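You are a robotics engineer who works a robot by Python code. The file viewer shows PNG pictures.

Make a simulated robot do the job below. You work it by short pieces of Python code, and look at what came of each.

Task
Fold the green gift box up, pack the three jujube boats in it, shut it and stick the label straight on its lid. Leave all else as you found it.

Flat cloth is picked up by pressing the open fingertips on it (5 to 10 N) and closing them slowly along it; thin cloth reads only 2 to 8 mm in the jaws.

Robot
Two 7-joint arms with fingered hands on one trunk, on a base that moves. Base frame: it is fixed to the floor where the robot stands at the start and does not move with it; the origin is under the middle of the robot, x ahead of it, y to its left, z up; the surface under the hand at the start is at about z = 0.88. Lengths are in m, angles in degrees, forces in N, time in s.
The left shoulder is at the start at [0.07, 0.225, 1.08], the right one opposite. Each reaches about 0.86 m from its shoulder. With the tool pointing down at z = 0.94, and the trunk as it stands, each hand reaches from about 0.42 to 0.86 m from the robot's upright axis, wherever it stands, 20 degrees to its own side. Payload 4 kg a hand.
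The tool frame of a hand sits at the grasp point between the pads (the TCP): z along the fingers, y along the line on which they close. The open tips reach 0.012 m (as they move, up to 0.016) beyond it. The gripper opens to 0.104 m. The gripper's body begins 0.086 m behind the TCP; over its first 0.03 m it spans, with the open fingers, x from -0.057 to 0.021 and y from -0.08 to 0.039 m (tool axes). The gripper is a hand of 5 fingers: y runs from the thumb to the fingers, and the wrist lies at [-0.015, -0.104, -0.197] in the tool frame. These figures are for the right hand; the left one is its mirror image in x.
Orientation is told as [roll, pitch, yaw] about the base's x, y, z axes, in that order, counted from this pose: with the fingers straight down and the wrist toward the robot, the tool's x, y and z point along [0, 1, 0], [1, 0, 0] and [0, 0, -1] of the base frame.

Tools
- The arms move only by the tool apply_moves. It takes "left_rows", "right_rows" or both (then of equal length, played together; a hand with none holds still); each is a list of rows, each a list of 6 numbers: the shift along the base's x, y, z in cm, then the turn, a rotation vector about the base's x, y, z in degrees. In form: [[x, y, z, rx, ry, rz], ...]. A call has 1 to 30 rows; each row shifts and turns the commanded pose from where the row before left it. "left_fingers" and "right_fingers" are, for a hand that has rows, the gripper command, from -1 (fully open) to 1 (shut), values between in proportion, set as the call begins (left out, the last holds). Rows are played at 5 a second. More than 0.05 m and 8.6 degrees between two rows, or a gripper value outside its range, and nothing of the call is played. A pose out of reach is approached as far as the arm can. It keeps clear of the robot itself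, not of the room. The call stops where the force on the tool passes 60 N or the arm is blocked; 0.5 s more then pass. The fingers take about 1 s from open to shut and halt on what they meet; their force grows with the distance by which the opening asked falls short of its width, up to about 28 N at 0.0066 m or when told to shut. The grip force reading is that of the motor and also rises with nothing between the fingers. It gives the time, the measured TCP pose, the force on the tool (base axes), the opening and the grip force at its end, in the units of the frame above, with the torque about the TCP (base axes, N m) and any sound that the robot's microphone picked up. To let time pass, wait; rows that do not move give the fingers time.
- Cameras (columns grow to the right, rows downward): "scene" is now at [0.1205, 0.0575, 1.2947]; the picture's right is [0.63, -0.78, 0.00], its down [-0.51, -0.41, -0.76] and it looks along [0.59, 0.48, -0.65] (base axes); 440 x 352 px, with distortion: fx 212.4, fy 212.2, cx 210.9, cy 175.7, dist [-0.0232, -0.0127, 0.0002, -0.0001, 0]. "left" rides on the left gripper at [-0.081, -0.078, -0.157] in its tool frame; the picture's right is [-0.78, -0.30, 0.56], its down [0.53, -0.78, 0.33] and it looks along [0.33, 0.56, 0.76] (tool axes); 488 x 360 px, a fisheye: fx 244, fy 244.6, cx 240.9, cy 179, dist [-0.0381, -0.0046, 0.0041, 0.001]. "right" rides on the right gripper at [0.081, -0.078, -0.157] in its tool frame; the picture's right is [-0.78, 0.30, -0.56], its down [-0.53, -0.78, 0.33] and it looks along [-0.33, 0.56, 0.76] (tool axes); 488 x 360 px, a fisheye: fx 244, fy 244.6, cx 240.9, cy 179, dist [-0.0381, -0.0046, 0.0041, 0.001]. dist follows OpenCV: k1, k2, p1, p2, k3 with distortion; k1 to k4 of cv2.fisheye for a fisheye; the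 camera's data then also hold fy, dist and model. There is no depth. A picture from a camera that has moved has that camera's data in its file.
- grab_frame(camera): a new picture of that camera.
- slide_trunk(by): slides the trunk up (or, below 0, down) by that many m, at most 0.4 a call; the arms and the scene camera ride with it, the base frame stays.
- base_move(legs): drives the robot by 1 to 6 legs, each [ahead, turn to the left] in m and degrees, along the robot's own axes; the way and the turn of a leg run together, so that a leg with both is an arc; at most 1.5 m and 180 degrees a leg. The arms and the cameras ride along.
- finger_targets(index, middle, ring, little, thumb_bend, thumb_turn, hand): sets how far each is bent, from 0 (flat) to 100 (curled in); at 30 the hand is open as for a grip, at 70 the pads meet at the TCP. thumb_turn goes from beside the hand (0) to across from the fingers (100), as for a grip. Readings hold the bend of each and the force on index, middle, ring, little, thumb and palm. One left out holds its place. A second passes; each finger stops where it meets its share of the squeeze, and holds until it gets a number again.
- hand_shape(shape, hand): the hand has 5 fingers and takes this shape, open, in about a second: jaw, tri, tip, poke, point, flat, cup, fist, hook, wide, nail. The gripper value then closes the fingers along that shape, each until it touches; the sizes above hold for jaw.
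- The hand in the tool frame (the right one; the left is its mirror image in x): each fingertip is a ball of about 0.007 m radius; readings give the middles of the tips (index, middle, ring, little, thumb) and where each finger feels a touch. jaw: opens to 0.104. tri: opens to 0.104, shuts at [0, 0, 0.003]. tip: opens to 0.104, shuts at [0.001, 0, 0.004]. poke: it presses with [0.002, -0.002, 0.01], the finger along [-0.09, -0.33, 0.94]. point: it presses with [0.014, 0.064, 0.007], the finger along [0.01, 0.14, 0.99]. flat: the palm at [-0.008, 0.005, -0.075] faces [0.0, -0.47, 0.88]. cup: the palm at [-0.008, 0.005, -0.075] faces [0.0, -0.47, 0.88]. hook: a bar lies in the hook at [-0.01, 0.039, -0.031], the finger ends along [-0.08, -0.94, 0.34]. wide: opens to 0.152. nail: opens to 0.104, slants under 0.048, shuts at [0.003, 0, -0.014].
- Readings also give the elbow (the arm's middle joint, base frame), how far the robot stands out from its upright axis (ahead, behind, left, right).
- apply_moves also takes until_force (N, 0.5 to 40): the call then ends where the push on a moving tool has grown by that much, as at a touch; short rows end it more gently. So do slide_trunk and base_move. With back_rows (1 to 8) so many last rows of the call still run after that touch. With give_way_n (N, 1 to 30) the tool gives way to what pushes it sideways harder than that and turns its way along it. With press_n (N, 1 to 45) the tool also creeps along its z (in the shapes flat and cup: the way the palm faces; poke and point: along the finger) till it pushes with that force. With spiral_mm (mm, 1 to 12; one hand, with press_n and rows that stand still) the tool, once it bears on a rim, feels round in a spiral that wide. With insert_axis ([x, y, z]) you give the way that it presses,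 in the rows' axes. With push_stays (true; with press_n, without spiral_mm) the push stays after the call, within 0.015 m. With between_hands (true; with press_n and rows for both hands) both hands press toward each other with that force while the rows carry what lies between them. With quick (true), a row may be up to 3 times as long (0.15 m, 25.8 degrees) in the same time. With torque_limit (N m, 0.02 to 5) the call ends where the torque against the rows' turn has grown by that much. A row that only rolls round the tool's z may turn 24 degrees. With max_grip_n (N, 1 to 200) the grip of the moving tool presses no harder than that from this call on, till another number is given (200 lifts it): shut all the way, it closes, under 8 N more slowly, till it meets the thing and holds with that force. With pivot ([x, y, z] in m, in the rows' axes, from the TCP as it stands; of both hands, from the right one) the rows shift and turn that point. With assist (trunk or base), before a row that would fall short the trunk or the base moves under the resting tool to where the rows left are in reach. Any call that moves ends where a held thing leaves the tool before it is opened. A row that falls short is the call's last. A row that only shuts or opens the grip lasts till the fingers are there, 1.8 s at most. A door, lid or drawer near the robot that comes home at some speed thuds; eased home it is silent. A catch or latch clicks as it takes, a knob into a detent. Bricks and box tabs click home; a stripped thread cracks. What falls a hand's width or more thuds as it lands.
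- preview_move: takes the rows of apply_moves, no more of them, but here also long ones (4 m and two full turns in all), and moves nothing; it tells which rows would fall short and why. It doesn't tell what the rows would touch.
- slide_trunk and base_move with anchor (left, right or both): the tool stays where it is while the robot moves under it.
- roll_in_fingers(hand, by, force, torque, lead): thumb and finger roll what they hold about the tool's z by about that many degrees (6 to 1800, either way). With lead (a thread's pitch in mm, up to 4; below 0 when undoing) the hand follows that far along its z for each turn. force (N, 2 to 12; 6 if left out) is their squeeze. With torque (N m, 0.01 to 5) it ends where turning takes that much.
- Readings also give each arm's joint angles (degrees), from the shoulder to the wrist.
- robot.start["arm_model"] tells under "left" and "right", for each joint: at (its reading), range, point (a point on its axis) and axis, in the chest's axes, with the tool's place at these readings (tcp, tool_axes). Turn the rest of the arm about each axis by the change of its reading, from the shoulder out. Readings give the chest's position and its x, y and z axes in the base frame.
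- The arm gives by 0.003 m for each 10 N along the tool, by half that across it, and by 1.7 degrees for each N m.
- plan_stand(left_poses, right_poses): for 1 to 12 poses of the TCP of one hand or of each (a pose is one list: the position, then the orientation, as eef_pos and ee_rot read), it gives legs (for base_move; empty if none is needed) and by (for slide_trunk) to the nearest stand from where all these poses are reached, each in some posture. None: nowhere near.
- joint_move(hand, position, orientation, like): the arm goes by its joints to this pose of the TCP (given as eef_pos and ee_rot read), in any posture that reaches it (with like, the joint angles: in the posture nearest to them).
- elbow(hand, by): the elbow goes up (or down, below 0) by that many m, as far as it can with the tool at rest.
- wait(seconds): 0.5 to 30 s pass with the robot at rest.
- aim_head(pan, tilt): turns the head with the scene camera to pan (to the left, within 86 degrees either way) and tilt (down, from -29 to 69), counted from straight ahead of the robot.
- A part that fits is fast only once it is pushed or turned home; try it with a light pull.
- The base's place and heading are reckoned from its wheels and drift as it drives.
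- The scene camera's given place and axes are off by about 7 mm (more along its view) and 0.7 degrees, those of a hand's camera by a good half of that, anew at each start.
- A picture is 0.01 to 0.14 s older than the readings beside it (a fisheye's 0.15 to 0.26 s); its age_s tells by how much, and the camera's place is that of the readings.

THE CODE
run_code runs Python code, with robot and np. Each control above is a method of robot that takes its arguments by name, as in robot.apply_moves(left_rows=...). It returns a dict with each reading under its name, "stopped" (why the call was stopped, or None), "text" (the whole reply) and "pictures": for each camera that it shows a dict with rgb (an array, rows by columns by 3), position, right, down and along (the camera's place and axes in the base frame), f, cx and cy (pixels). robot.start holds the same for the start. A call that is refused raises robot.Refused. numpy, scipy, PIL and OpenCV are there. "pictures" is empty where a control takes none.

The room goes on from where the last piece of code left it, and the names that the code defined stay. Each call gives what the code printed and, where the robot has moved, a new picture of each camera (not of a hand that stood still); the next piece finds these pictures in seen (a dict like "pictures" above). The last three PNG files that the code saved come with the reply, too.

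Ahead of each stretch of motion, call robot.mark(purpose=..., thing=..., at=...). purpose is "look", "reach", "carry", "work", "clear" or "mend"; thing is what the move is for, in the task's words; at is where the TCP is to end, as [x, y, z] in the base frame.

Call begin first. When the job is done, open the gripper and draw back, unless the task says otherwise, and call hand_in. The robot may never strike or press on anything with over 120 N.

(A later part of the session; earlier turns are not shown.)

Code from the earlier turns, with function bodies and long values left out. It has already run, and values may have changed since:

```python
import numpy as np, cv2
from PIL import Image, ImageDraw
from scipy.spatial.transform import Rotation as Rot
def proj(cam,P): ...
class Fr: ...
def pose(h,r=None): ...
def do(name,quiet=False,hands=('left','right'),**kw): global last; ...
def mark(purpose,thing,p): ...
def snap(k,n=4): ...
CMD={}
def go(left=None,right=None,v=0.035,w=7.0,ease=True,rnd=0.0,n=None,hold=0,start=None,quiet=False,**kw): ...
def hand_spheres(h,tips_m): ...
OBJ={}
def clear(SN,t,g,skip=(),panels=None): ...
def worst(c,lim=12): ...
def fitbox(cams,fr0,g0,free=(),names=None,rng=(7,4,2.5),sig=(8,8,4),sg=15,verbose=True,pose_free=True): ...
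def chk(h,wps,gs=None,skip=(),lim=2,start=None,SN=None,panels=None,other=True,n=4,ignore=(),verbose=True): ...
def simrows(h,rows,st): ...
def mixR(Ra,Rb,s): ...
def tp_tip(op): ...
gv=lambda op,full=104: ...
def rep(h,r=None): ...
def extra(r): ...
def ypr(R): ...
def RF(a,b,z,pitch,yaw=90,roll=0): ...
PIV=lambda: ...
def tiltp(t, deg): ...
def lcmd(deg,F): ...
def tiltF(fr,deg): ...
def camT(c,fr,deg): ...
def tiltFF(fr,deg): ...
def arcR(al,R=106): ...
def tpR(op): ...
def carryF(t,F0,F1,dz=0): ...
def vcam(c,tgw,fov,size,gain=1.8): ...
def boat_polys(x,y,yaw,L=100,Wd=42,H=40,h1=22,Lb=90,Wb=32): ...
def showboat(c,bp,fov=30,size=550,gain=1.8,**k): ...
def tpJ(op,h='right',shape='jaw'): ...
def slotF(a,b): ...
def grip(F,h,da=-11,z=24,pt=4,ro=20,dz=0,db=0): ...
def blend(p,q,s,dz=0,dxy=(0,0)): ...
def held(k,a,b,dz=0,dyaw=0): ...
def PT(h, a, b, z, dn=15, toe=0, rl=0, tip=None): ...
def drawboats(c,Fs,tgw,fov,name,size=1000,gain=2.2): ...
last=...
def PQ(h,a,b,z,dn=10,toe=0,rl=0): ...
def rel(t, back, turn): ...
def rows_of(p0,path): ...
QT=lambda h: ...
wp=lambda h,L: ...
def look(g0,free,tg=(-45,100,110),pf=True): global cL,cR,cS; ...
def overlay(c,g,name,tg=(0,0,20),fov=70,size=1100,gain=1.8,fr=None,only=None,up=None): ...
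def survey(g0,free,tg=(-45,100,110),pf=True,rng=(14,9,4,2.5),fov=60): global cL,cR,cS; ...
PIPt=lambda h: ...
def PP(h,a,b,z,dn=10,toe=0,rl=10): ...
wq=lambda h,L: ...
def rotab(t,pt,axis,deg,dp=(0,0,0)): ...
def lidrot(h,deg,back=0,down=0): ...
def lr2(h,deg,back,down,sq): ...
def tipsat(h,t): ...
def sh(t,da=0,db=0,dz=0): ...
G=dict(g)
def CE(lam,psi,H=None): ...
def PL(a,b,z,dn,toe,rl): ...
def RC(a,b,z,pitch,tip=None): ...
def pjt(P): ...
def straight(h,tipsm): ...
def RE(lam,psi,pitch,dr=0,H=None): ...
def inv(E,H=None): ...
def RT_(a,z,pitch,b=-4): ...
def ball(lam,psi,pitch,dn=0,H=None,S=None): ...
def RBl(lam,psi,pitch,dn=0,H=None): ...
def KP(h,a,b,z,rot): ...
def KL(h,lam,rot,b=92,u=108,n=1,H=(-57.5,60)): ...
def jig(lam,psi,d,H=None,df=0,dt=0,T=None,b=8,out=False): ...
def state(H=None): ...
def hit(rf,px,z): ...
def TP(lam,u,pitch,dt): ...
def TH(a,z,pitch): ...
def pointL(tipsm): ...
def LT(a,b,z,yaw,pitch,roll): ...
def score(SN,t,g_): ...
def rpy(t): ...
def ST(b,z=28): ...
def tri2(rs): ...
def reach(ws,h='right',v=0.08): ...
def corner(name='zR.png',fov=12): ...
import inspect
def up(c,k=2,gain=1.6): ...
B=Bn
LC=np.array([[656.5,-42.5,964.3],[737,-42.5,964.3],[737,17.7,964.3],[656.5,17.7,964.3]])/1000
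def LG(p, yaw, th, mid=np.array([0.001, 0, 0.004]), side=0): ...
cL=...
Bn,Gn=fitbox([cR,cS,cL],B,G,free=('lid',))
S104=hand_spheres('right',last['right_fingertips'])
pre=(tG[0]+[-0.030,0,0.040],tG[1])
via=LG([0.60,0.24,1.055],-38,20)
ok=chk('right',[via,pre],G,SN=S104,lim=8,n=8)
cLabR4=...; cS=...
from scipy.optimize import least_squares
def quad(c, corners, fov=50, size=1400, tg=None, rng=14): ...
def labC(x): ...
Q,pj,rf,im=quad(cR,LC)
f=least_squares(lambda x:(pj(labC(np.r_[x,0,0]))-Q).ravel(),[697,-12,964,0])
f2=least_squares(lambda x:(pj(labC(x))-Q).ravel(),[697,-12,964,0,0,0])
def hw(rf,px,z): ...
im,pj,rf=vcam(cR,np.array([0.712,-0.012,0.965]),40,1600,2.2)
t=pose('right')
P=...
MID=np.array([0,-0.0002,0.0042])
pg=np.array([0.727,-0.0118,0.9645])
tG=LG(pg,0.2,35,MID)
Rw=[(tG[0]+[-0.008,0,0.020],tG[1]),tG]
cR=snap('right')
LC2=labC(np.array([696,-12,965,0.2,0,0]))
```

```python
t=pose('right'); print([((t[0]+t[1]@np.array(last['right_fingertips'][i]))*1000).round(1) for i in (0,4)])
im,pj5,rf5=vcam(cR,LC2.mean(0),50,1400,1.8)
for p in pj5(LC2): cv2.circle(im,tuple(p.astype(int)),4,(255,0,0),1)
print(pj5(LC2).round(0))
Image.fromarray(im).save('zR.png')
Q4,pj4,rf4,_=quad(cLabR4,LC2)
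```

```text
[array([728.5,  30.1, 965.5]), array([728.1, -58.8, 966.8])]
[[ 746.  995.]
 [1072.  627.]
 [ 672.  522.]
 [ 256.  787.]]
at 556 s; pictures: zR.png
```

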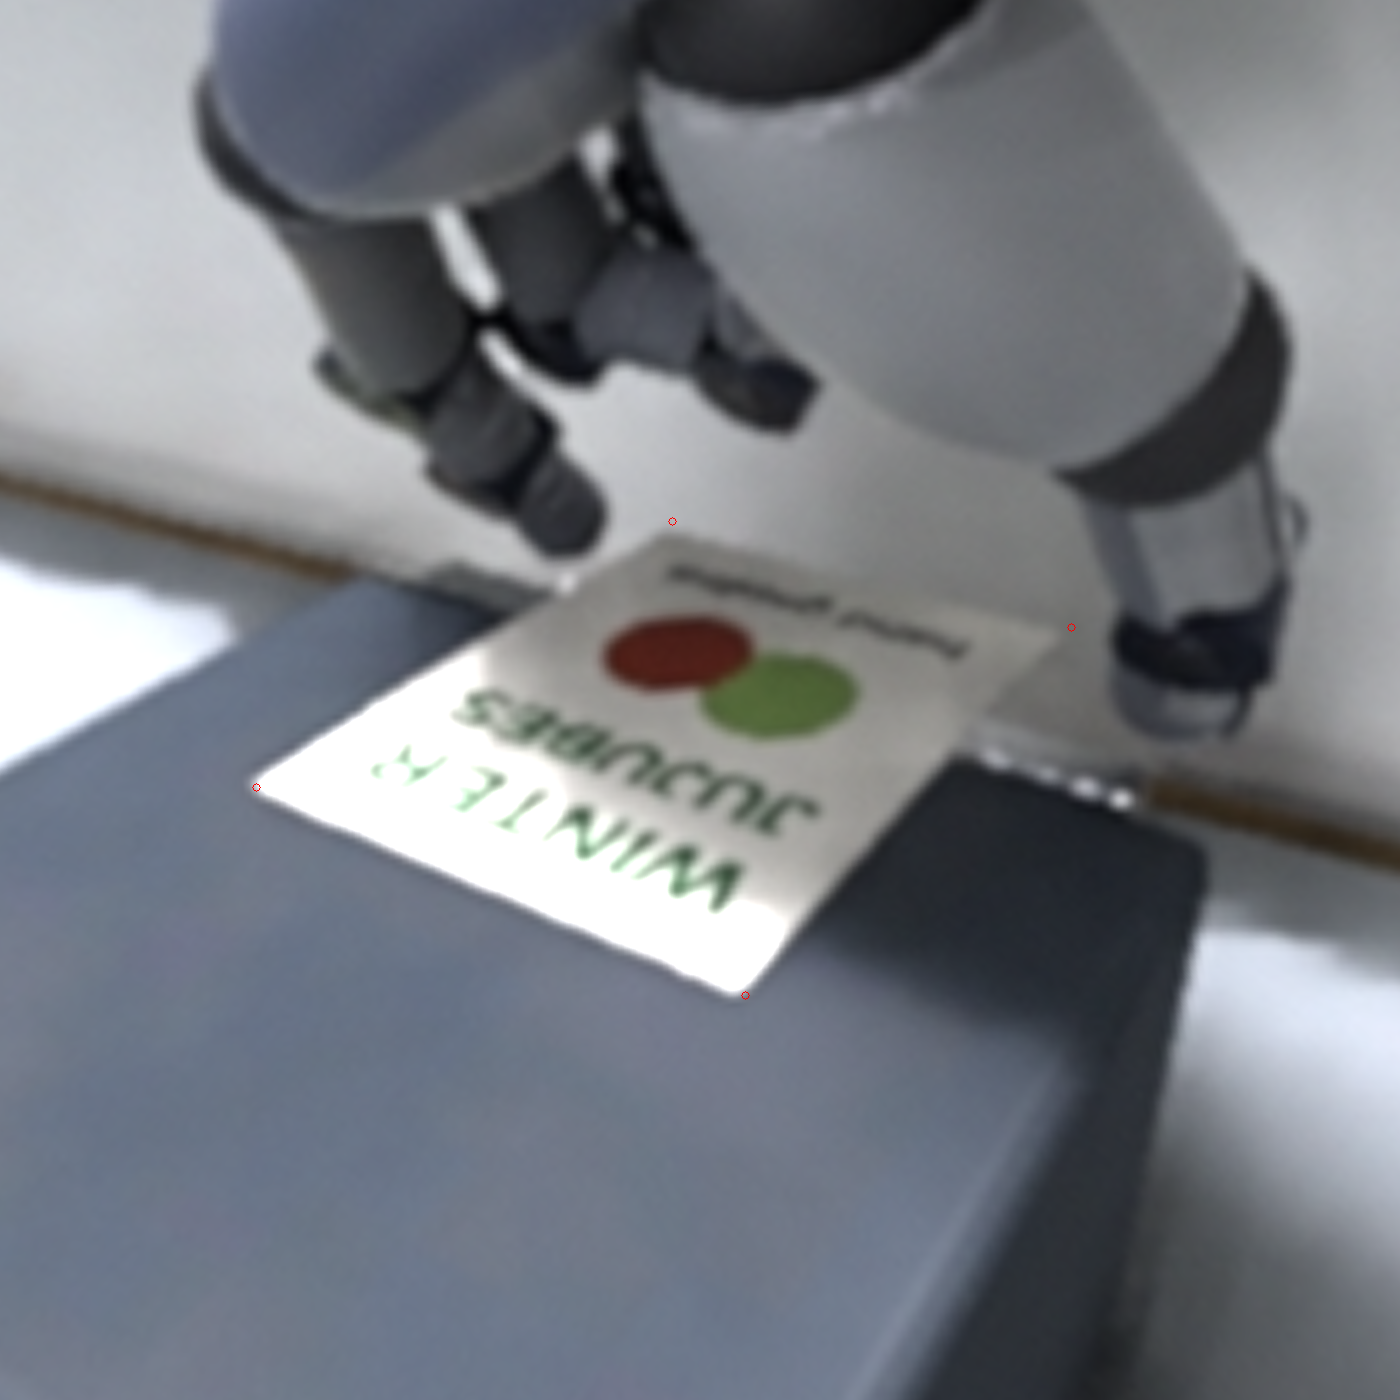

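```python
Q5=np.array([[741,1000],[1068,632],[670,528],[245,786]],float)
P=[tri2([rf4(*a),rf5(*b)]) for a,b in zip(Q4,Q5)]; print([((p*1000).round(1),np.round(np.array(e)*1000,1)) for p,e in P])
f=least_squares(lambda x:(pj5(labC(np.r_[x,0,0]))-Q5).ravel(),[697,-12,964,0]); print('flat',f.x.round(1),f.fun.round(1))
f2=least_squares(lambda x:(pj5(labC(x))-Q5).ravel(),[697,-12,964,0,0,0]); print('free',f2.x.round(1),f2.fun.round(1))
for _ in range(3):
    r=robot.grab_frame(camera='right'); print(r.get('right_eef_pos'),r.get('right_fingertips'))
print(CMD['right'][0], last['right_eef_pos'], last['right_fingertips'])
```

```text
[(array([654.9, -42.7, 966.1]), array([0.4, 0.4])), (array([740.4, -40.5, 962. ]), array([0.4, 0.4])), (array([741.3,  21.9, 961.1]), array([0.2, 0.2])), (array([653.7,  16.5, 967.2]), array([0.3, 0.3]))]
flat [ 6.950e+02 -1.190e+01  9.651e+02  1.000e-01] [-3.   0.8  1.1 -2.1 -1.2 -4.6  3.6  4.2]
free [ 6.944e+02 -1.240e+01  9.655e+02  2.000e-01  8.000e-01  1.000e-01] [-0.6 -1.2  1.8  1.7 -2.  -1.6  0.8  1.2]
None None
None None
None None
[ 0.7245903  -0.01160841  0.96794044] [0.7262, -0.014, 0.9686] [[-0.0004, 0.0441, 0.0041], [-0.0086, -0.0036, -0.0467], [-0.0239, -0.0068, -0.0566], [-0.0356, -0.0088, -0.0614], [-0.0003, -0.0448, 0.0023]]
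at 556 s; pictures: none, as the robot has not moved
```

```python
c0=CMD['right']; tG=(c0[0]+np.array([-0.002,0.0018,-0.002]),Rot.from_euler('x',0.7,degrees=True).as_matrix()@c0[1])
mark('reach','label',tG)
r=go(right=[tG],v=0.002,start='cmd',ease=False)
t=pose('right'); TT=np.array([(t[0]+t[1]@np.array(last['right_fingertips'][i]))*1000 for i in (0,4)]); print(TT.round(1))
m=TT.mean(0)
if abs(m[2]-964.3)<1.6 and abs(m[1]+12.3)<2.5 and 723.5<m[0]<729:
    r=do('apply_moves',right_rows=[[0]*6]*4,right_fingers=gv(0.050,0.104),max_grip_n=4)
    t=pose('right'); print(np.array([(t[0]+t[1]@np.array(last['right_fingertips'][i]))*1000 for i in (0,4)]).round(1), r['right_gripper_force'])
cR=snap('right')
im,pj5,rf5=vcam(cR,LC2.mean(0),50,1400,1.8)
for p in pj5(labC(f2.x)): cv2.circle(im,tuple(p.astype(int)),4,(255,0,0),1)
Image.fromarray(im[250:1150]).save('zR.png')
```

```text
t 557.0 stopped None
L box [-96.9 195.  163.7] rpy [  63.5    4.2 -112.3] F [ 1.1 -0.1  0.2] gap 0.0001 point bend [29.0, 100.0, 100.0, 100.0, 98.0, 87.0] ff [0.0, 0.0, 0.0, 0.0, 0.0, 0.0]
R box [ 107.  -495.1   75.1] rpy [-35.   -0.7  75.2] F [0.  0.1 0.5] gap 0.0729 tip bend [41.0, 93.0, 95.0, 96.0, 43.0, 100.0] ff [0.0, 0.1, 0.1, 0.0, 0.0, 0.0]
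  | right joints allow a turn about the tool's z of: [80.0, -30.0]
[[725.2  31.4 964.2]
 [724.2 -57.5 964.5]]
t 558.9 stopped None
L box [-96.9 195.2 163.7] rpy [  63.5    4.2 -112.3] F [ 0.4  0.1 -0.5] gap 0.0001 point bend [29.0, 100.0, 100.0, 100.0, 98.0, 87.0] ff [0.0, 0.0, 0.0, 0.1, 0.0, 0.0]
R box [ 107.2 -495.    75.4] rpy [-35.   -0.7  75.2] F [-0.6  0.2 -1. ] gap 0.0472 tip bend [52.0, 95.0, 97.0, 98.0, 51.0, 100.0] ff [0.0, 0.0, 0.0, 0.0, 0.0, 0.0]
  | left_mean force: [-0.03, 0.04, -0.06] | right_mean force: [-0.06, -0.24, 0.19] | right joints allow a turn about the tool's z of: [80.0, -30.0]
[[725.2  17.3 963.7]
 [725.3 -43.4 964.6]] 0.9
at 559 s; pictures: scene, right, zR.png
```

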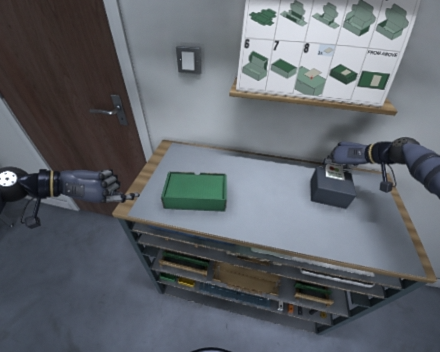

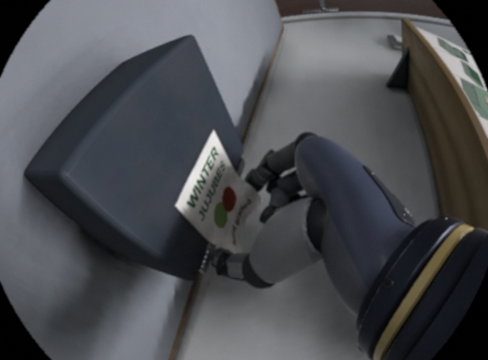

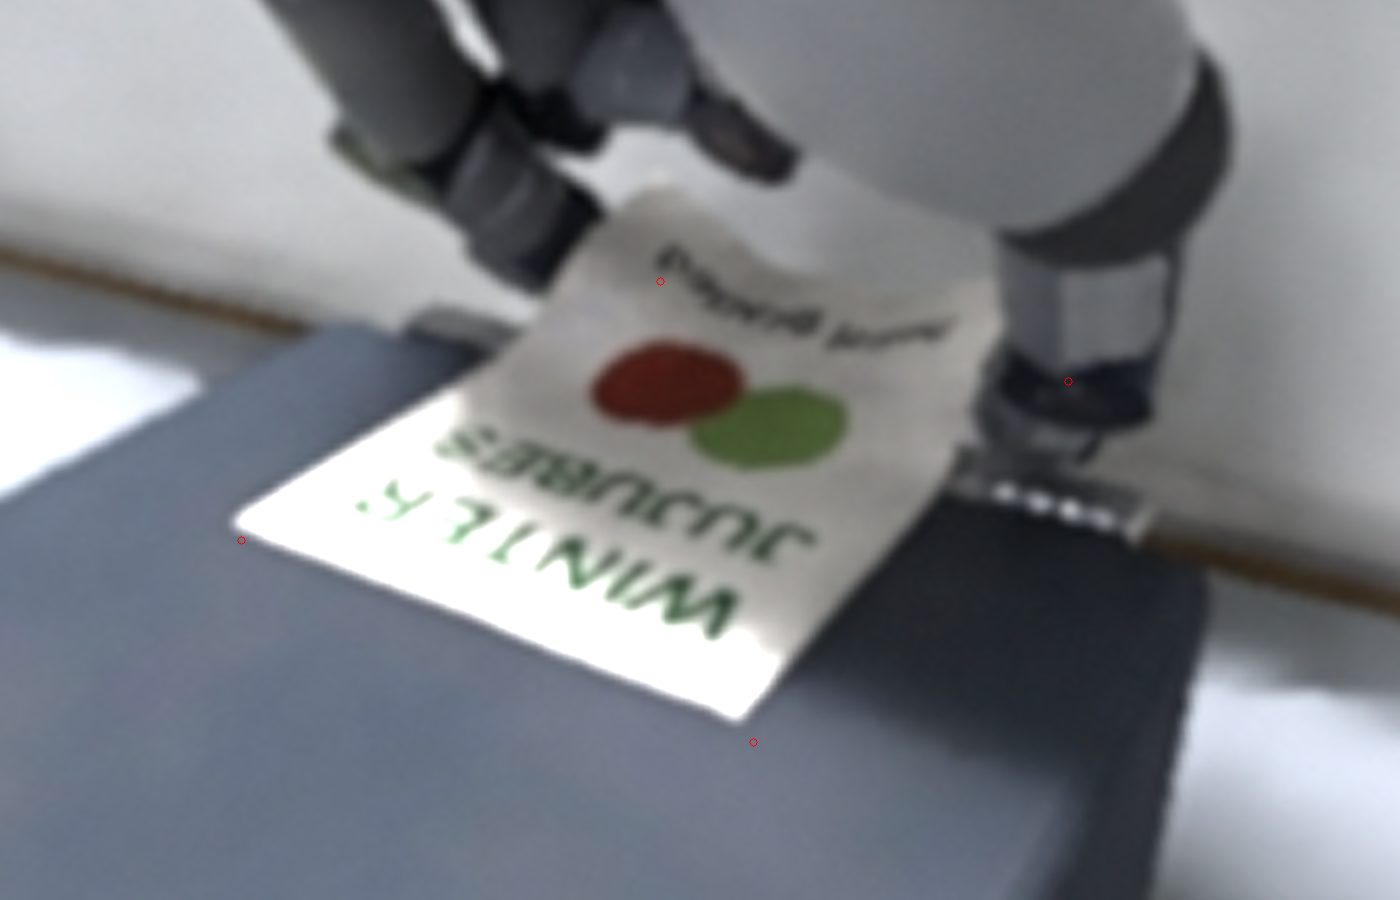

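```python
cLabBent=cR
mark('mend','label',tG)
r=do('apply_moves',right_rows=[[0]*6]*2,right_fingers=gv(0.084,0.104))
cR=snap('right')
im,pj5,rf5=vcam(cR,LC2.mean(0),50,1400,1.8)
for p in pj5(labC(f2.x)): cv2.circle(im,tuple(p.astype(int)),4,(255,0,0),1)
Image.fromarray(im[250:1150]).save('zR.png')
```

```text
t 560.1 stopped None
L box [-96.8 195.  163.7] rpy [  63.5    4.2 -112.3] F [0.  0.  0.3] gap 0.0001 point bend [29.0, 100.0, 100.0, 100.0, 98.0, 87.0] ff [0.1, 0.0, 0.0, 0.0, 0.0, 0.0]
R box [ 107.1 -495.2   75.4] rpy [-35.   -0.7  75.2] F [ 0.  -1.1  0.4] gap 0.0831 tip bend [38.0, 93.0, 95.0, 96.0, 37.0, 99.0] ff [0.1, 0.0, 0.0, 0.1, 0.1, 0.1]
  | left_mean force: [0.07, 0.04, -0.17] | right_mean force: [-0.07, 0.15, -0.15] | right joints allow a turn about the tool's z of: [80.0, -30.0]
at 560 s; pictures: scene, right, zR.png
```

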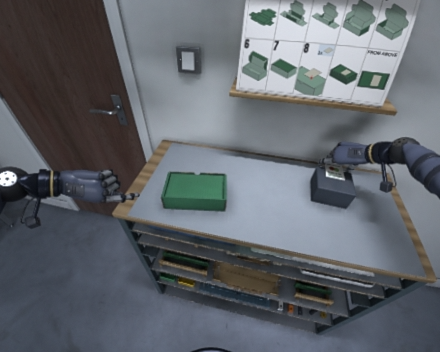

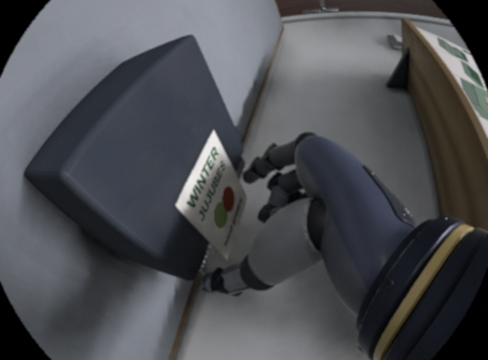

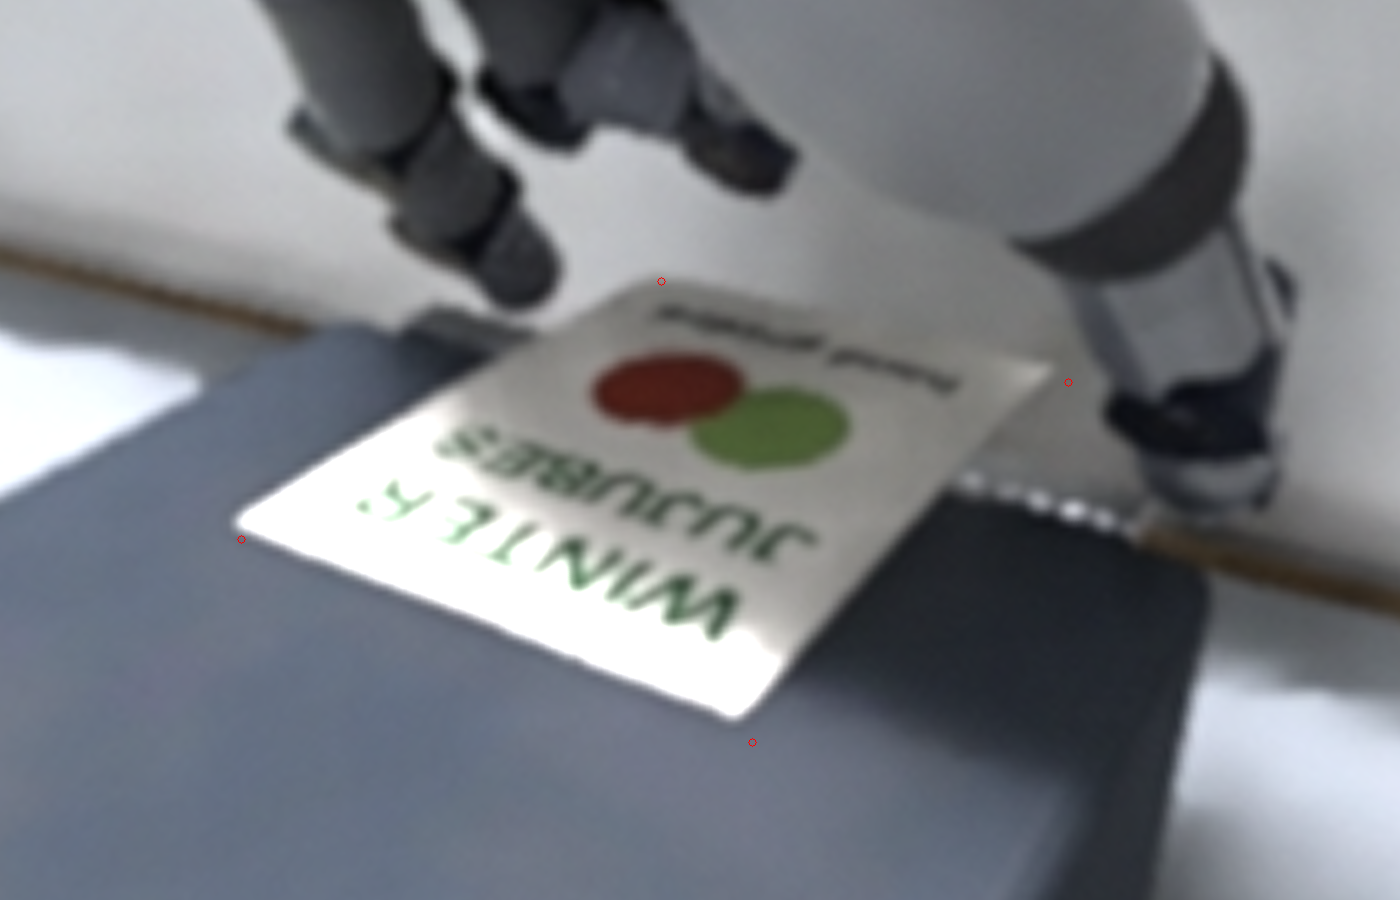

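```python
def LE(p,pitch,rho,yaw=0.2,tip=np.array([0,0.0085,0.0042])):
    # pinch axis along the label's length; rho leans the wrist to the right; p = world place of `tip`
    R0=np.array([[0,1,0],[1,0,0],[0,0,-1.]]).T
    R=Rot.from_euler('z',yaw,degrees=True).as_matrix()@Rot.from_euler('y',pitch,degrees=True).as_matrix()@Rot.from_euler('x',rho,degrees=True).as_matrix()@R0
    return (np.array(p)-R@tip,R)
# shelf edge overlay
ims=[]
for c in (cR,cLabR4,snap('scene')):
    im=up(c,2,1.5); Fs_=OBJ['shelf'][0]; hx,hy,hz=OBJ['shelf'][1]/1000
    for seg in ([(-hx,-hy,0),(-hx,hy,0)],[(-hx,-hy,0),(hx+0.03,-hy,0)],[(-hx,hy,0),(hx+0.03,hy,0)]):
        P=np.array([Fs_.w(np.array(seg[0])*(1-s)+np.array(seg[1])*s) for s in np.linspace(0,1,40)])
        for u in proj(c,P)*2+0.5:
            if np.all(np.isfinite(u)) and abs(u).max()<5000: cv2.circle(im,tuple(u.astype(int)),1,(255,0,0),-1)
    ims.append(im[:704,380:880] if c['rgb'].shape[1]==440 else im[:704,476:976])
Image.fromarray(np.hstack(ims)).save('zS.png')
TS=tpR(3).copy(); TS[4]=[0,-0.080,-0.010]; SS=hand_spheres('right',TS); S0=hand_spheres('right',tpR(1))
OBJ['disp']=(Fr(0.6505,-0.013,0.5,0.889),np.array([54.,62,36.5]))
OBJ['lip']=(Fr(0.7085,-0.013,0.5,0.955),np.array([4.5,52,4.]))
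for p_,rho in ((0,0),(3,0),(3,10),(3,18),(6,18),(0,18),(3,25)):
    A=[LE([0.750,-0.012,0.985],p_,rho),LE([0.750,-0.012,0.958],p_,rho),LE([0.729,-0.012,0.960],p_,rho),LE([0.722,-0.012,0.973],p_,rho)]
    print((p_,rho),[{k:v[0] for k,v in worst(clear(SS,t,G),40).items()} for t in A])
    v0=(CMD['right'][0]+[-0.03,0,0.04],CMD['right'][1]); v1=LE([0.70,-0.012,1.01],p_-8,rho,yaw=20)
    print('    ',reach([v0,v1]+A,v=0.3))
    for pp in (15,25,35):
        t=LE(B.w(np.array([28,22,71])/1000),pp,rho,B.yaw); t2=LE(B.w(np.array([0,22,135])/1000),pp,rho,B.yaw)
        print('       place',pp,reach([v0,v1,t2,t],v=0.3)[:60],worst(clear(S0,t,G),10))
```

```text
(0, 0) [{'shelf': 19.3, 'disp': 29.7, 'lip': 36.2}, {'disp': 2.7, 'lip': 30.0, 'shelf': 32.9}, {'disp': 4.7, 'lip': 9.0}, {'lip': 6.6, 'disp': 13.8}]
     every row is in reach
       place 15 every row is in reach {'lid': (7.2, 'index3')}
       place 25 every row is in reach {'lid': (7.3, 'index3')}
       place 35 right hand would fall short: row 12 (row 12: the arm is stre {'lid': (7.5, 'index3')}
(3, 0) [{'shelf': 9.3, 'disp': 34.3, 'lip': 36.2, 'wall': 39.6}, {'disp': 7.3, 'shelf': 21.9, 'lip': 30.0, 'wall': 39.6}, {'lip': 9.0, 'disp': 9.3, 'shelf': 39.3}, {'lip': 6.6, 'disp': 13.8, 'shelf': 39.5}]
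     every row is in reach
       place 15 every row is in reach {'lid': (7.2, 'index3')}
       place 25 every row is in reach {'lid': (7.3, 'index3')}
       place 35 right hand would fall short: row 12 (row 12: the arm is stre {'lid': (7.5, 'index3')}
(3, 10) [{'shelf': 13.0, 'disp': 34.1, 'lip': 36.2}, {'disp': 7.1, 'shelf': 25.7, 'lip': 30.0}, {'lip': 9.0, 'disp': 9.1}, {'lip': 6.6, 'disp': 13.8}]
     every row is in reach
       place 15 every row is in reach {'lid': (7.2, 'index3')}
       place 25 every row is in reach {'lid': (7.3, 'index3')}
       place 35 right hand would fall short: row 12 (row 12: joint 4 at its  {'lid': (7.5, 'index3')}
(3, 18) [{'shelf': 13.7, 'disp': 33.6, 'lip': 36.2}, {'disp': 6.6, 'shelf': 23.5, 'lip': 30.0}, {'disp': 8.6, 'lip': 9.0}, {'lip': 6.6, 'disp': 13.8}]
     every row is in reach
       place 15 every row is in reach {'lid': (7.2, 'index3')}
       place 25 every row is in reach {'lid': (7.3, 'index3')}
       place 35 right hand would fall short: row 13 (row 13: the arm is stre {'lid': (7.5, 'index3')}
(6, 18) [{'shelf': 3.2, 'lip': 36.2, 'wall': 38.0, 'disp': 38.2}, {'disp': 11.2, 'shelf': 12.7, 'lip': 30.0, 'wall': 38.0}, {'lip': 9.0, 'disp': 13.2, 'shelf': 29.6}, {'lip': 6.6, 'disp': 13.8, 'shelf': 32.3}]
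     every row is in reach
       place 15 every row is in reach {'lid': (7.2, 'index3')}
       place 25 every row is in reach {'lid': (7.3, 'index3')}
       place 35 right hand would fall short: row 13 (row 13: the arm is stre {'lid': (7.5, 'index3')}
(0, 18) [{'shelf': 24.4, 'disp': 29.0, 'lip': 36.1}, {'disp': 2.0, 'lip': 30.0, 'shelf': 34.5}, {'disp': 4.0, 'lip': 9.0}, {'lip': 6.6, 'disp': 13.8}]
     every row is in reach
       place 15 every row is in reach {'lid': (7.2, 'index3')}
       place 25 every row is in reach {'lid': (7.3, 'index3')}
       place 35 right hand would fall short: row 13 (row 13: the arm is stre {'lid': (7.5, 'index3')}
(3, 25) [{'shelf': 15.3, 'disp': 33.0, 'lip': 36.2}, {'disp': 6.0, 'shelf': 23.7, 'lip': 30.0}, {'disp': 8.0, 'lip': 9.0}, {'lip': 6.6, 'disp': 13.8}]
     every row is in reach
       place 15 every row is in reach {'lid': (7.2, 'index3')}
       place 25 every row is in reach {'lid': (7.3, 'index3')}
       place 35 every row is in reach {'lid': (7.5, 'index3')}
at 560 s; pictures: scene, zS.png
```

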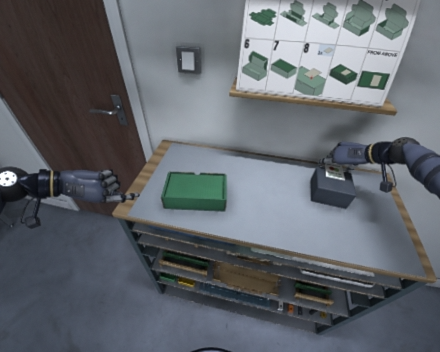

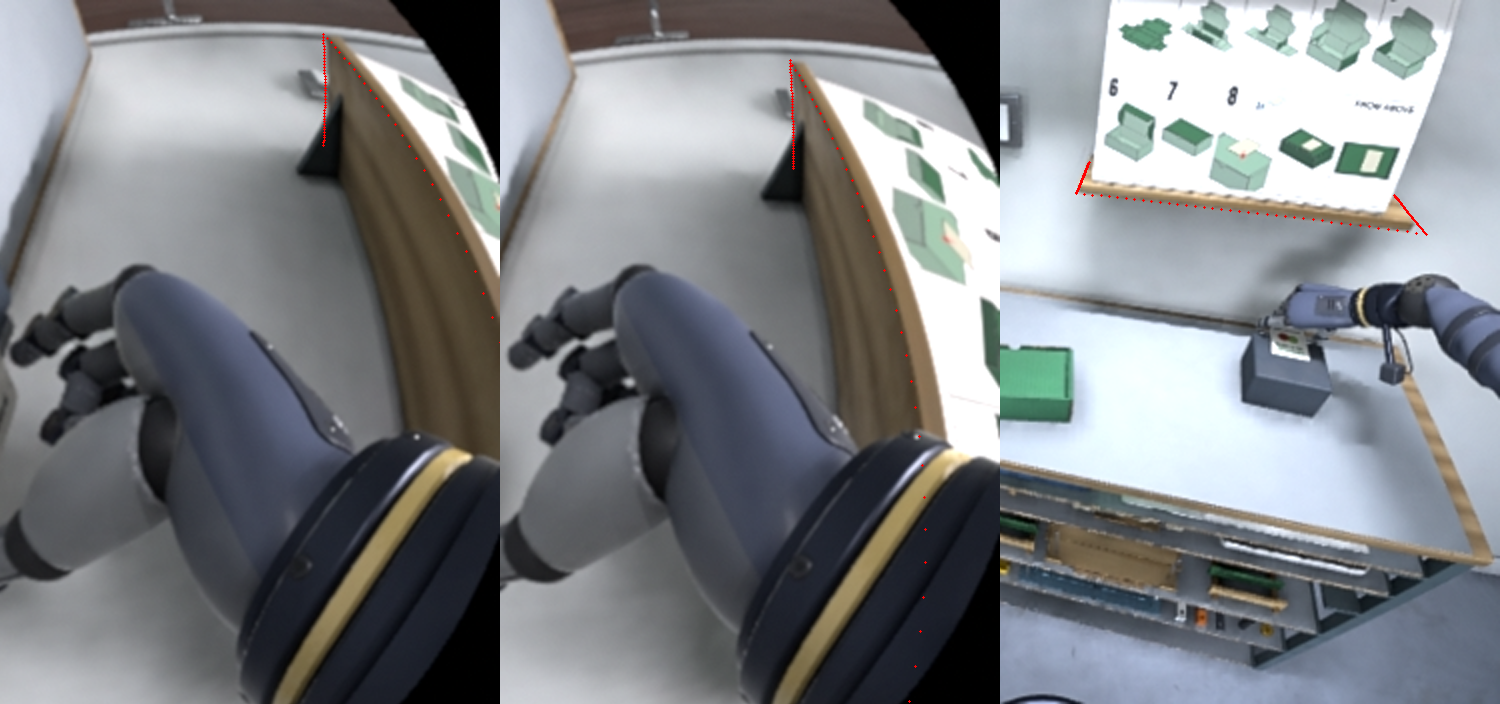

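```python
S84=hand_spheres('right',last['right_fingertips'])
c0=CMD['right']; v0=(c0[0]+[-0.006,0,0.022],c0[1]); A0=LE([0.730,-0.012,0.992],-3,10)
v1=blend((v0[0]+[-0.015,0,0.012],v0[1]),A0,0.45) if 'blend' in globals() else None
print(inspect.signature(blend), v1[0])
v1=(np.array([0.708,-0.012,1.005]),v1[1])
ok=chk('right',[v0,v1,A0],G,SN=S84,lim=1,n=10); print(reach([v0,v1,A0]))
for t in (v0,v1,A0): print(worst(clear(S84,t,G),45))
if ok:
    mark('reach','label',A0)
    r=go(right=[v0,v1,A0],v=0.02,w=7.5,rnd=0.008,start='cmd',max_grip_n=10)
    r=do('finger_targets',index=67,thumb_bend=12,hand='right')
    print(np.array(last['right_fingertips'])*1000)
    cR=snap('right'); cLabR6=cR
    im,pj6,rf6=vcam(cR,LC2.mean(0),56,1200,1.6)
    for p in pj6(LC2): cv2.circle(im,tuple(p.astype(int)),4,(255,0,0),1)
    Image.fromarray(im).save('zR.png')
```

```text
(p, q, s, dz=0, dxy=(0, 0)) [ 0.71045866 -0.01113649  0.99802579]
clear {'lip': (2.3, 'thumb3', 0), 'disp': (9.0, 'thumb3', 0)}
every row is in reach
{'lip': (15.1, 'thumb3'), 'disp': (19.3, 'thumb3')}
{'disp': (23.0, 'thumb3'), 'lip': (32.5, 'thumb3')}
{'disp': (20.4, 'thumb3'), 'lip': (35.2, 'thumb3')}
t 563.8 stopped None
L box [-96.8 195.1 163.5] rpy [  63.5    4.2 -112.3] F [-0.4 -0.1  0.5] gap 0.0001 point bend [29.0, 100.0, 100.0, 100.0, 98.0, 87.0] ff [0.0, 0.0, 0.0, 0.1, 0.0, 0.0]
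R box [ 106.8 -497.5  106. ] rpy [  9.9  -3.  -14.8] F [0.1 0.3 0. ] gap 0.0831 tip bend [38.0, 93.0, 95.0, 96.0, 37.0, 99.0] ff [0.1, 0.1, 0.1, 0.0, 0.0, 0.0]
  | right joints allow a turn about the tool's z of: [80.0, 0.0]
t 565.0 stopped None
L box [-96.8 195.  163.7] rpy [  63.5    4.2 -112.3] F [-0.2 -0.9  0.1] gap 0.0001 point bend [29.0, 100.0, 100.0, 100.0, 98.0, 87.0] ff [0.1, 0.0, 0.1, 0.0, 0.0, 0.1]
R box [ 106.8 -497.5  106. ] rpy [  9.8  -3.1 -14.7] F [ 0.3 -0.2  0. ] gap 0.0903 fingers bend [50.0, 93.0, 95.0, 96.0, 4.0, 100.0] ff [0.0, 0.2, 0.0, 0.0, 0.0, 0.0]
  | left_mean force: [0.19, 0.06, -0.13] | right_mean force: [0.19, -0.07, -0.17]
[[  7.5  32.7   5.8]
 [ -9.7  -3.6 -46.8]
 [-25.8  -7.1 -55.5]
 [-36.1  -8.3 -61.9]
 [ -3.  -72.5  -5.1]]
at 565 s; pictures: scene, right, zR.png
```

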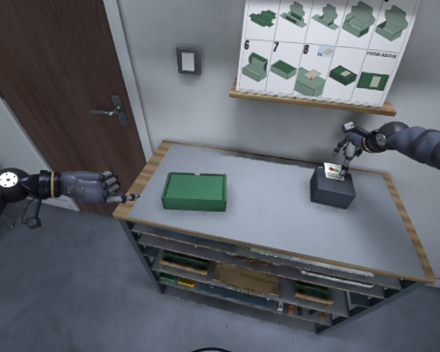

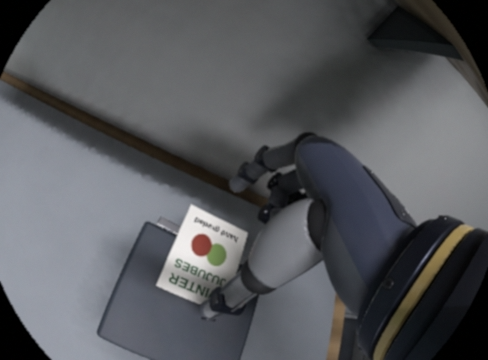

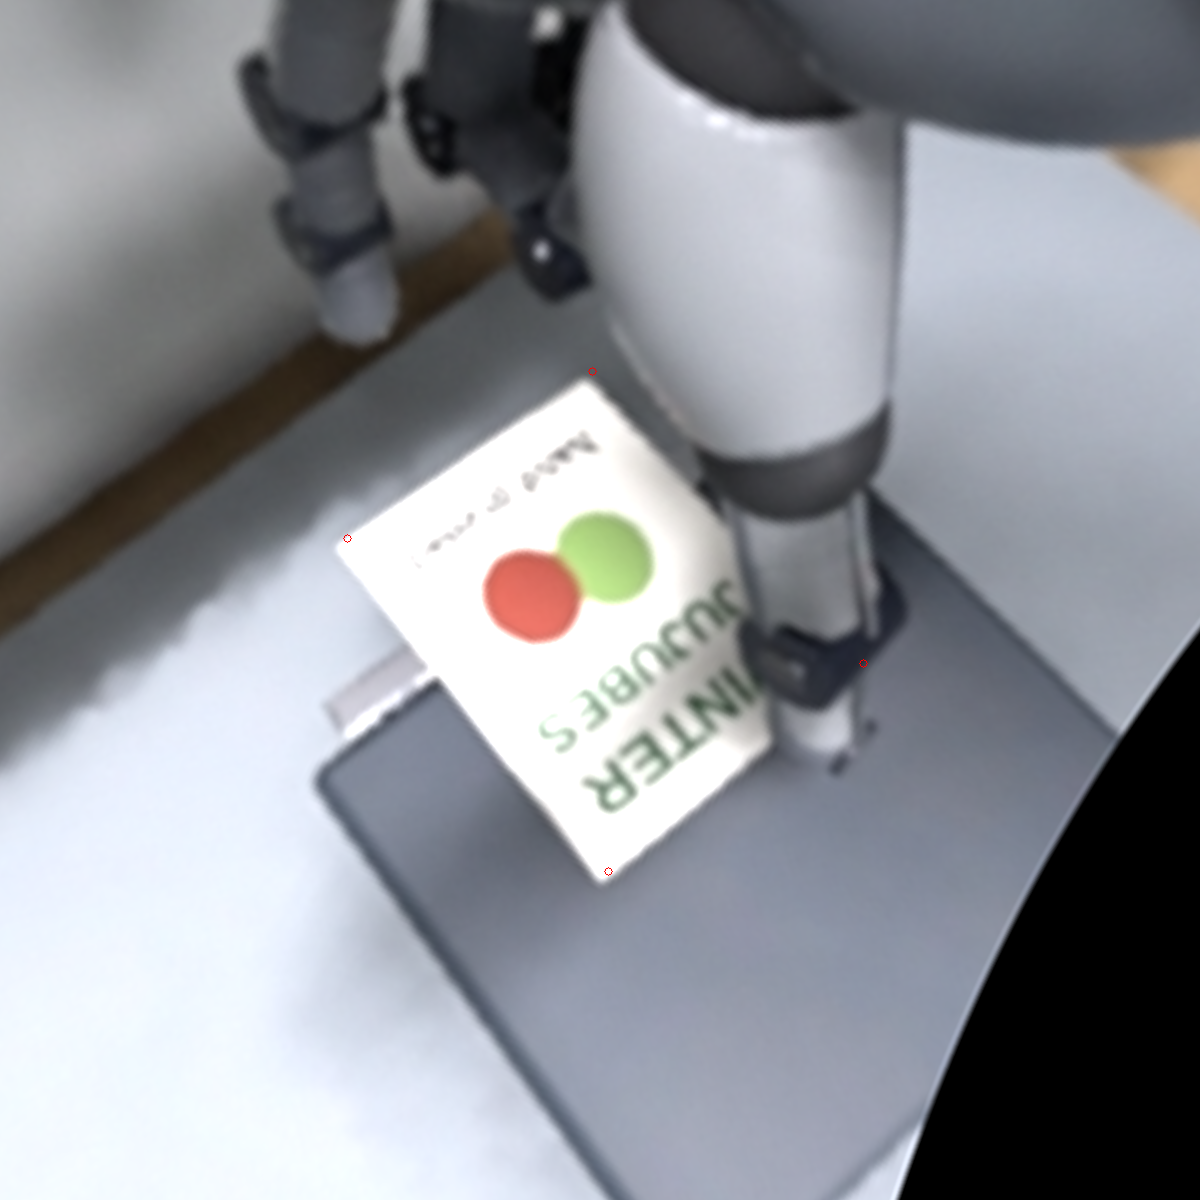

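```python
r=do('wait',seconds=1.0)
print(np.array(last['right_fingertips'])*1000); print(last['right_joints'] if 'right_joints' in last else [k for k in last.keys()])
print([(j['range']) for j in robot.start['arm_model']['right']['joints']] if isinstance(robot.start['arm_model']['right'],dict) and 'joints' in robot.start['arm_model']['right'] else robot.start['arm_model']['right'])
```

```text
t 566.0 stopped None
L box [-96.8 195.  163.7] rpy [  63.5    4.2 -112.3] F [0.3 0.3 0.2] gap 0.0001 point bend [29.0, 100.0, 100.0, 100.0, 98.0, 87.0] ff [0.0, 0.0, 0.0, 0.0, 0.0, 0.1]
R box [ 106.8 -497.6  106. ] rpy [  9.8  -3.1 -14.8] F [ 0.1 -0.2  0.1] gap 0.0739 fingers bend [58.0, 93.0, 95.0, 96.0, 27.0, 97.0] ff [0.0, 0.0, 0.0, 0.0, 0.0, 0.1]
  | left_mean force: [0.16, -0.09, 0.0] | right_mean force: [0.05, -0.08, -0.12]
[[  7.   19.4   6. ]
 [ -9.7  -3.6 -46.8]
 [-25.8  -7.1 -55.5]
 [-36.1  -8.3 -61.9]
 [ -3.8 -67.4  -2.2]]
['stopped', 'text', 't', 'left_eef_pos', 'left_ee_rot', 'left_ft_force', 'left_mean force', 'left_torque', 'left_finger_gap', 'left_gripper_force', 'left_shape', 'left_bend', 'left_finger forces', 'left_fingertips', 'left_joint angles', 'left_elbow', 'right_eef_pos', 'right_ee_rot', 'right_ft_force', 'right_mean force', 'right_torque', 'right_finger_gap', 'right_gripper_force', 'right_shape', 'right_bend', 'right_finger forces', 'right_fingertips', 'right_joint angles', 'right_elbow', 'trunk travel left (down, up)', 'robot x, y, heading', 'stands out', 'chest position', 'chest axes', 'head pan, tilt', 'pictures']
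{'at': [115.67, 5.32, -78.76, 86.89, -101.9, 99.37, -100.49], 'range': [[-66.0, 170.0], [-23.0, 147.0], [-147.0, 147.0], [2.0, 144.0], [-164.0, 164.0], [-115.0, 115.0], [-172.0, 172.0]], 'point': [[0.0698, -0.1552, 0.0], [0.0698, -0.2252, 0.0], [0.1587, -0.2344, 0.0427], [0.3659, -0.2363, 0.1467], [0.3884, -0.143, 0.1788], [0.3981, 0.0615, 0.229], [0.4312, 0.0615, 0.185]], 'axis': [[0.0, -1.0, -0.0002], [0.4334, 0.0002, -0.9012], [0.8973, -0.0928, 0.4315], [-0.4413, -0.1943, 0.8761], [0.0462, 0.9701, 0.2384], [-0.7859, 0.1826, -0.5908], [0.6009, -0.0001, -0.7993]], 'slides': [False, False, False, False, False, False, False], 'tcp': [0.5024, 0.0765, 0.0316], 'tool_axes': [[0.0005, 1.0, 0.0003], [1.0, -0.0005, -0.0012], [-0.0012, 0.0003, -1.0]]}
at 566 s; pictures: scene, right
```

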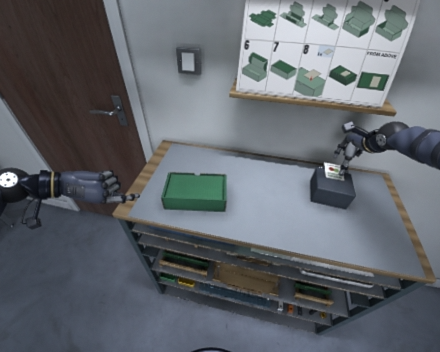

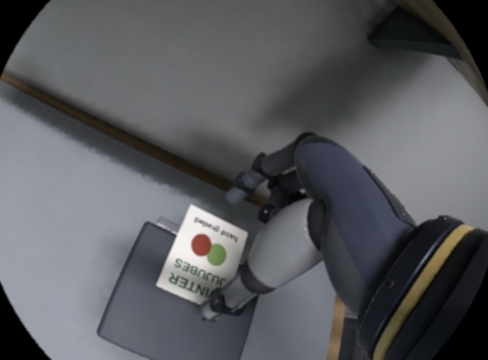

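```python
r=do('wait',seconds=1.5)
print(np.array(last['right_fingertips'])*1000); print(last['right_joint angles'],last['right_elbow'])
```

```text
t 567.5 stopped None
L box [-96.8 195.  163.7] rpy [  63.5    4.2 -112.3] F [0.3 0.7 0.2] gap 0.0001 point bend [29.0, 100.0, 100.0, 100.0, 98.0, 87.0] ff [0.0, 0.0, 0.0, 0.0, 0.0, 0.0]
R box [ 106.8 -497.5  106. ] rpy [  9.8  -3.1 -14.8] F [ 0.1  0.2 -0.2] gap 0.0696 fingers bend [67.0, 93.0, 95.0, 96.0, 12.0, 99.0] ff [0.0, 0.0, 0.0, 0.0, 0.1, 0.1]
  | left_mean force: [0.1, -0.01, 0.11] | right_mean force: [0.02, -0.29, -0.4]
[[  6.1  11.1   3.7]
 [ -9.7  -3.6 -46.8]
 [-25.8  -7.1 -55.5]
 [-36.1  -8.3 -61.9]
 [ -3.  -72.6  -3.7]]
[93.5, 50.1, -118.2, 59.2, 90.9, -29.8, 36.5] [0.3345, -0.1596, 1.2875]
at 567 s; pictures: scene, right
```

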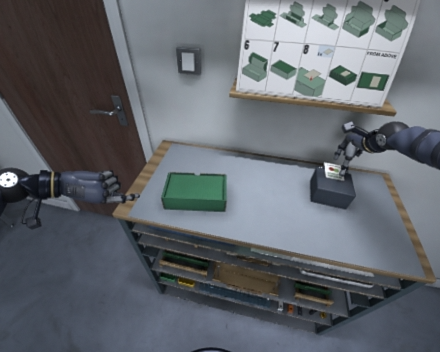

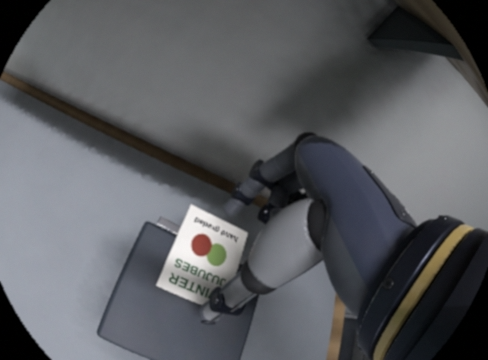

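```python
print([hw(rf6,q,965) for q in ((338,548),(588,378),(603,886))])
TS=np.array(last['right_fingertips']); SS=hand_spheres('right',TS); tipI=np.array([0,TS[0][1],TS[0][2]])
off=pose('right')[0]-CMD['right'][0]; print('offset',(off*1000).round(1))
def LI(x,z,p,y=-11.0): 
    t=LE(np.array([x,y,z-1.0])/1000,p,10,tip=tipI); return (t[0]-off*0.6,t[1])
A=[LI(748,983,-1),LI(748,967,4),LI(746,960,5.5),LI(731,960.5,5.5),LI(725,966,5.5),LI(722,972,5)]
for t in A: print([((t[0]+off*0.6+t[1]@TS[i])*1000).round(1) for i in (0,4)],{k:v[0] for k,v in worst(clear(SS,t,G),40).items()})
print(reach(A))
```

```text
[array([735.4,  20.6, 965. ]), array([735.5, -40.1, 965. ]), array([654.6,  20.1, 965. ])]
offset [ 1.8 -2.2  2. ]
[array([748. ,  -5. , 983.1]), array([664.2, -15.5, 987.3])] {'disp': 16.6, 'lip': 31.8, 'shelf': 33.9}
[array([748.1,  -5. , 967.1]), array([665. , -15.5, 978.6])] {'disp': 7.9, 'shelf': 22.7, 'lip': 27.2}
[array([746.1,  -5. , 960.1]), array([663.3, -15.5, 973.8])] {'disp': 3.0, 'shelf': 23.1, 'lip': 25.1}
[array([731.1,  -5. , 960.6]), array([648.3, -15.5, 974.3])] {'disp': 3.5, 'lip': 10.1, 'shelf': 35.1}
[array([725.1,  -5. , 966.1]), array([642.3, -15.5, 979.8])] {'lip': 4.2, 'disp': 9.0, 'shelf': 37.9}
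[array([722.1,  -5. , 972.1]), array([639.2, -15.5, 985. ])] {'lip': 4.3, 'disp': 11.8}
every row is in reach
at 567 s; pictures: scene
```

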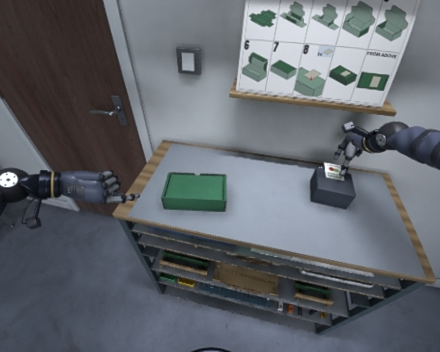

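```python
A=[LI(748,983,-1),LI(748,967,4.5),LI(746,960,6.5),LI(732,960.5,6.5),LI(726,966,6)]
mark('reach','label',A[-1])
r=go(right=A,v=0.008,w=3,rnd=0.002,start='cmd',until_force=6)
if r['stopped']: CMD['right']=pose('right')
def labpic(name='zR.png',tg=(0.715,-0.011,0.968),fov=40,gain=1.8):
    global cR,cS,cL
    cR=snap('right'); cS=snap('scene'); cL=snap('left'); t=pose('right'); print([((t[0]+t[1]@np.array(last['right_fingertips'][i]))*1000).round(1) for i in (0,4)])
    im,_,_=vcam(cR,np.array(tg),fov,900,gain); i2,_,_=vcam(cS,np.array(tg),12,450,1.4); i3,_,_=vcam(cL,np.array(tg),12,450,1.8)
    Image.fromarray(np.hstack([im,np.vstack([i2,i3])])).save(name)
labpic()
```

```text
t 570.5 stopped None
L box [-96.8 195.  163.7] rpy [  63.5    4.2 -112.3] F [ 0.2 -0.6 -0.2] gap 0.0001 point bend [29.0, 100.0, 100.0, 100.0, 98.0, 87.0] ff [0.0, 0.0, 0.0, 0.0, 0.0, 0.0]
R box [ 100.  -494.4   78.4] rpy [ 10.    5.9 -14.6] F [ 0.8 -0.5 -0.3] gap 0.0697 fingers bend [67.0, 93.0, 95.0, 96.0, 12.0, 99.0] ff [0.0, 0.0, 0.0, 0.0, 0.0, 0.1]
  | right joints allow a turn about the tool's z of: [60.0, -30.0]
[array([726.4,  -7.1, 966.4]), array([643.8, -17.8, 980.7])]
at 571 s; pictures: scene, right, zR.png
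```

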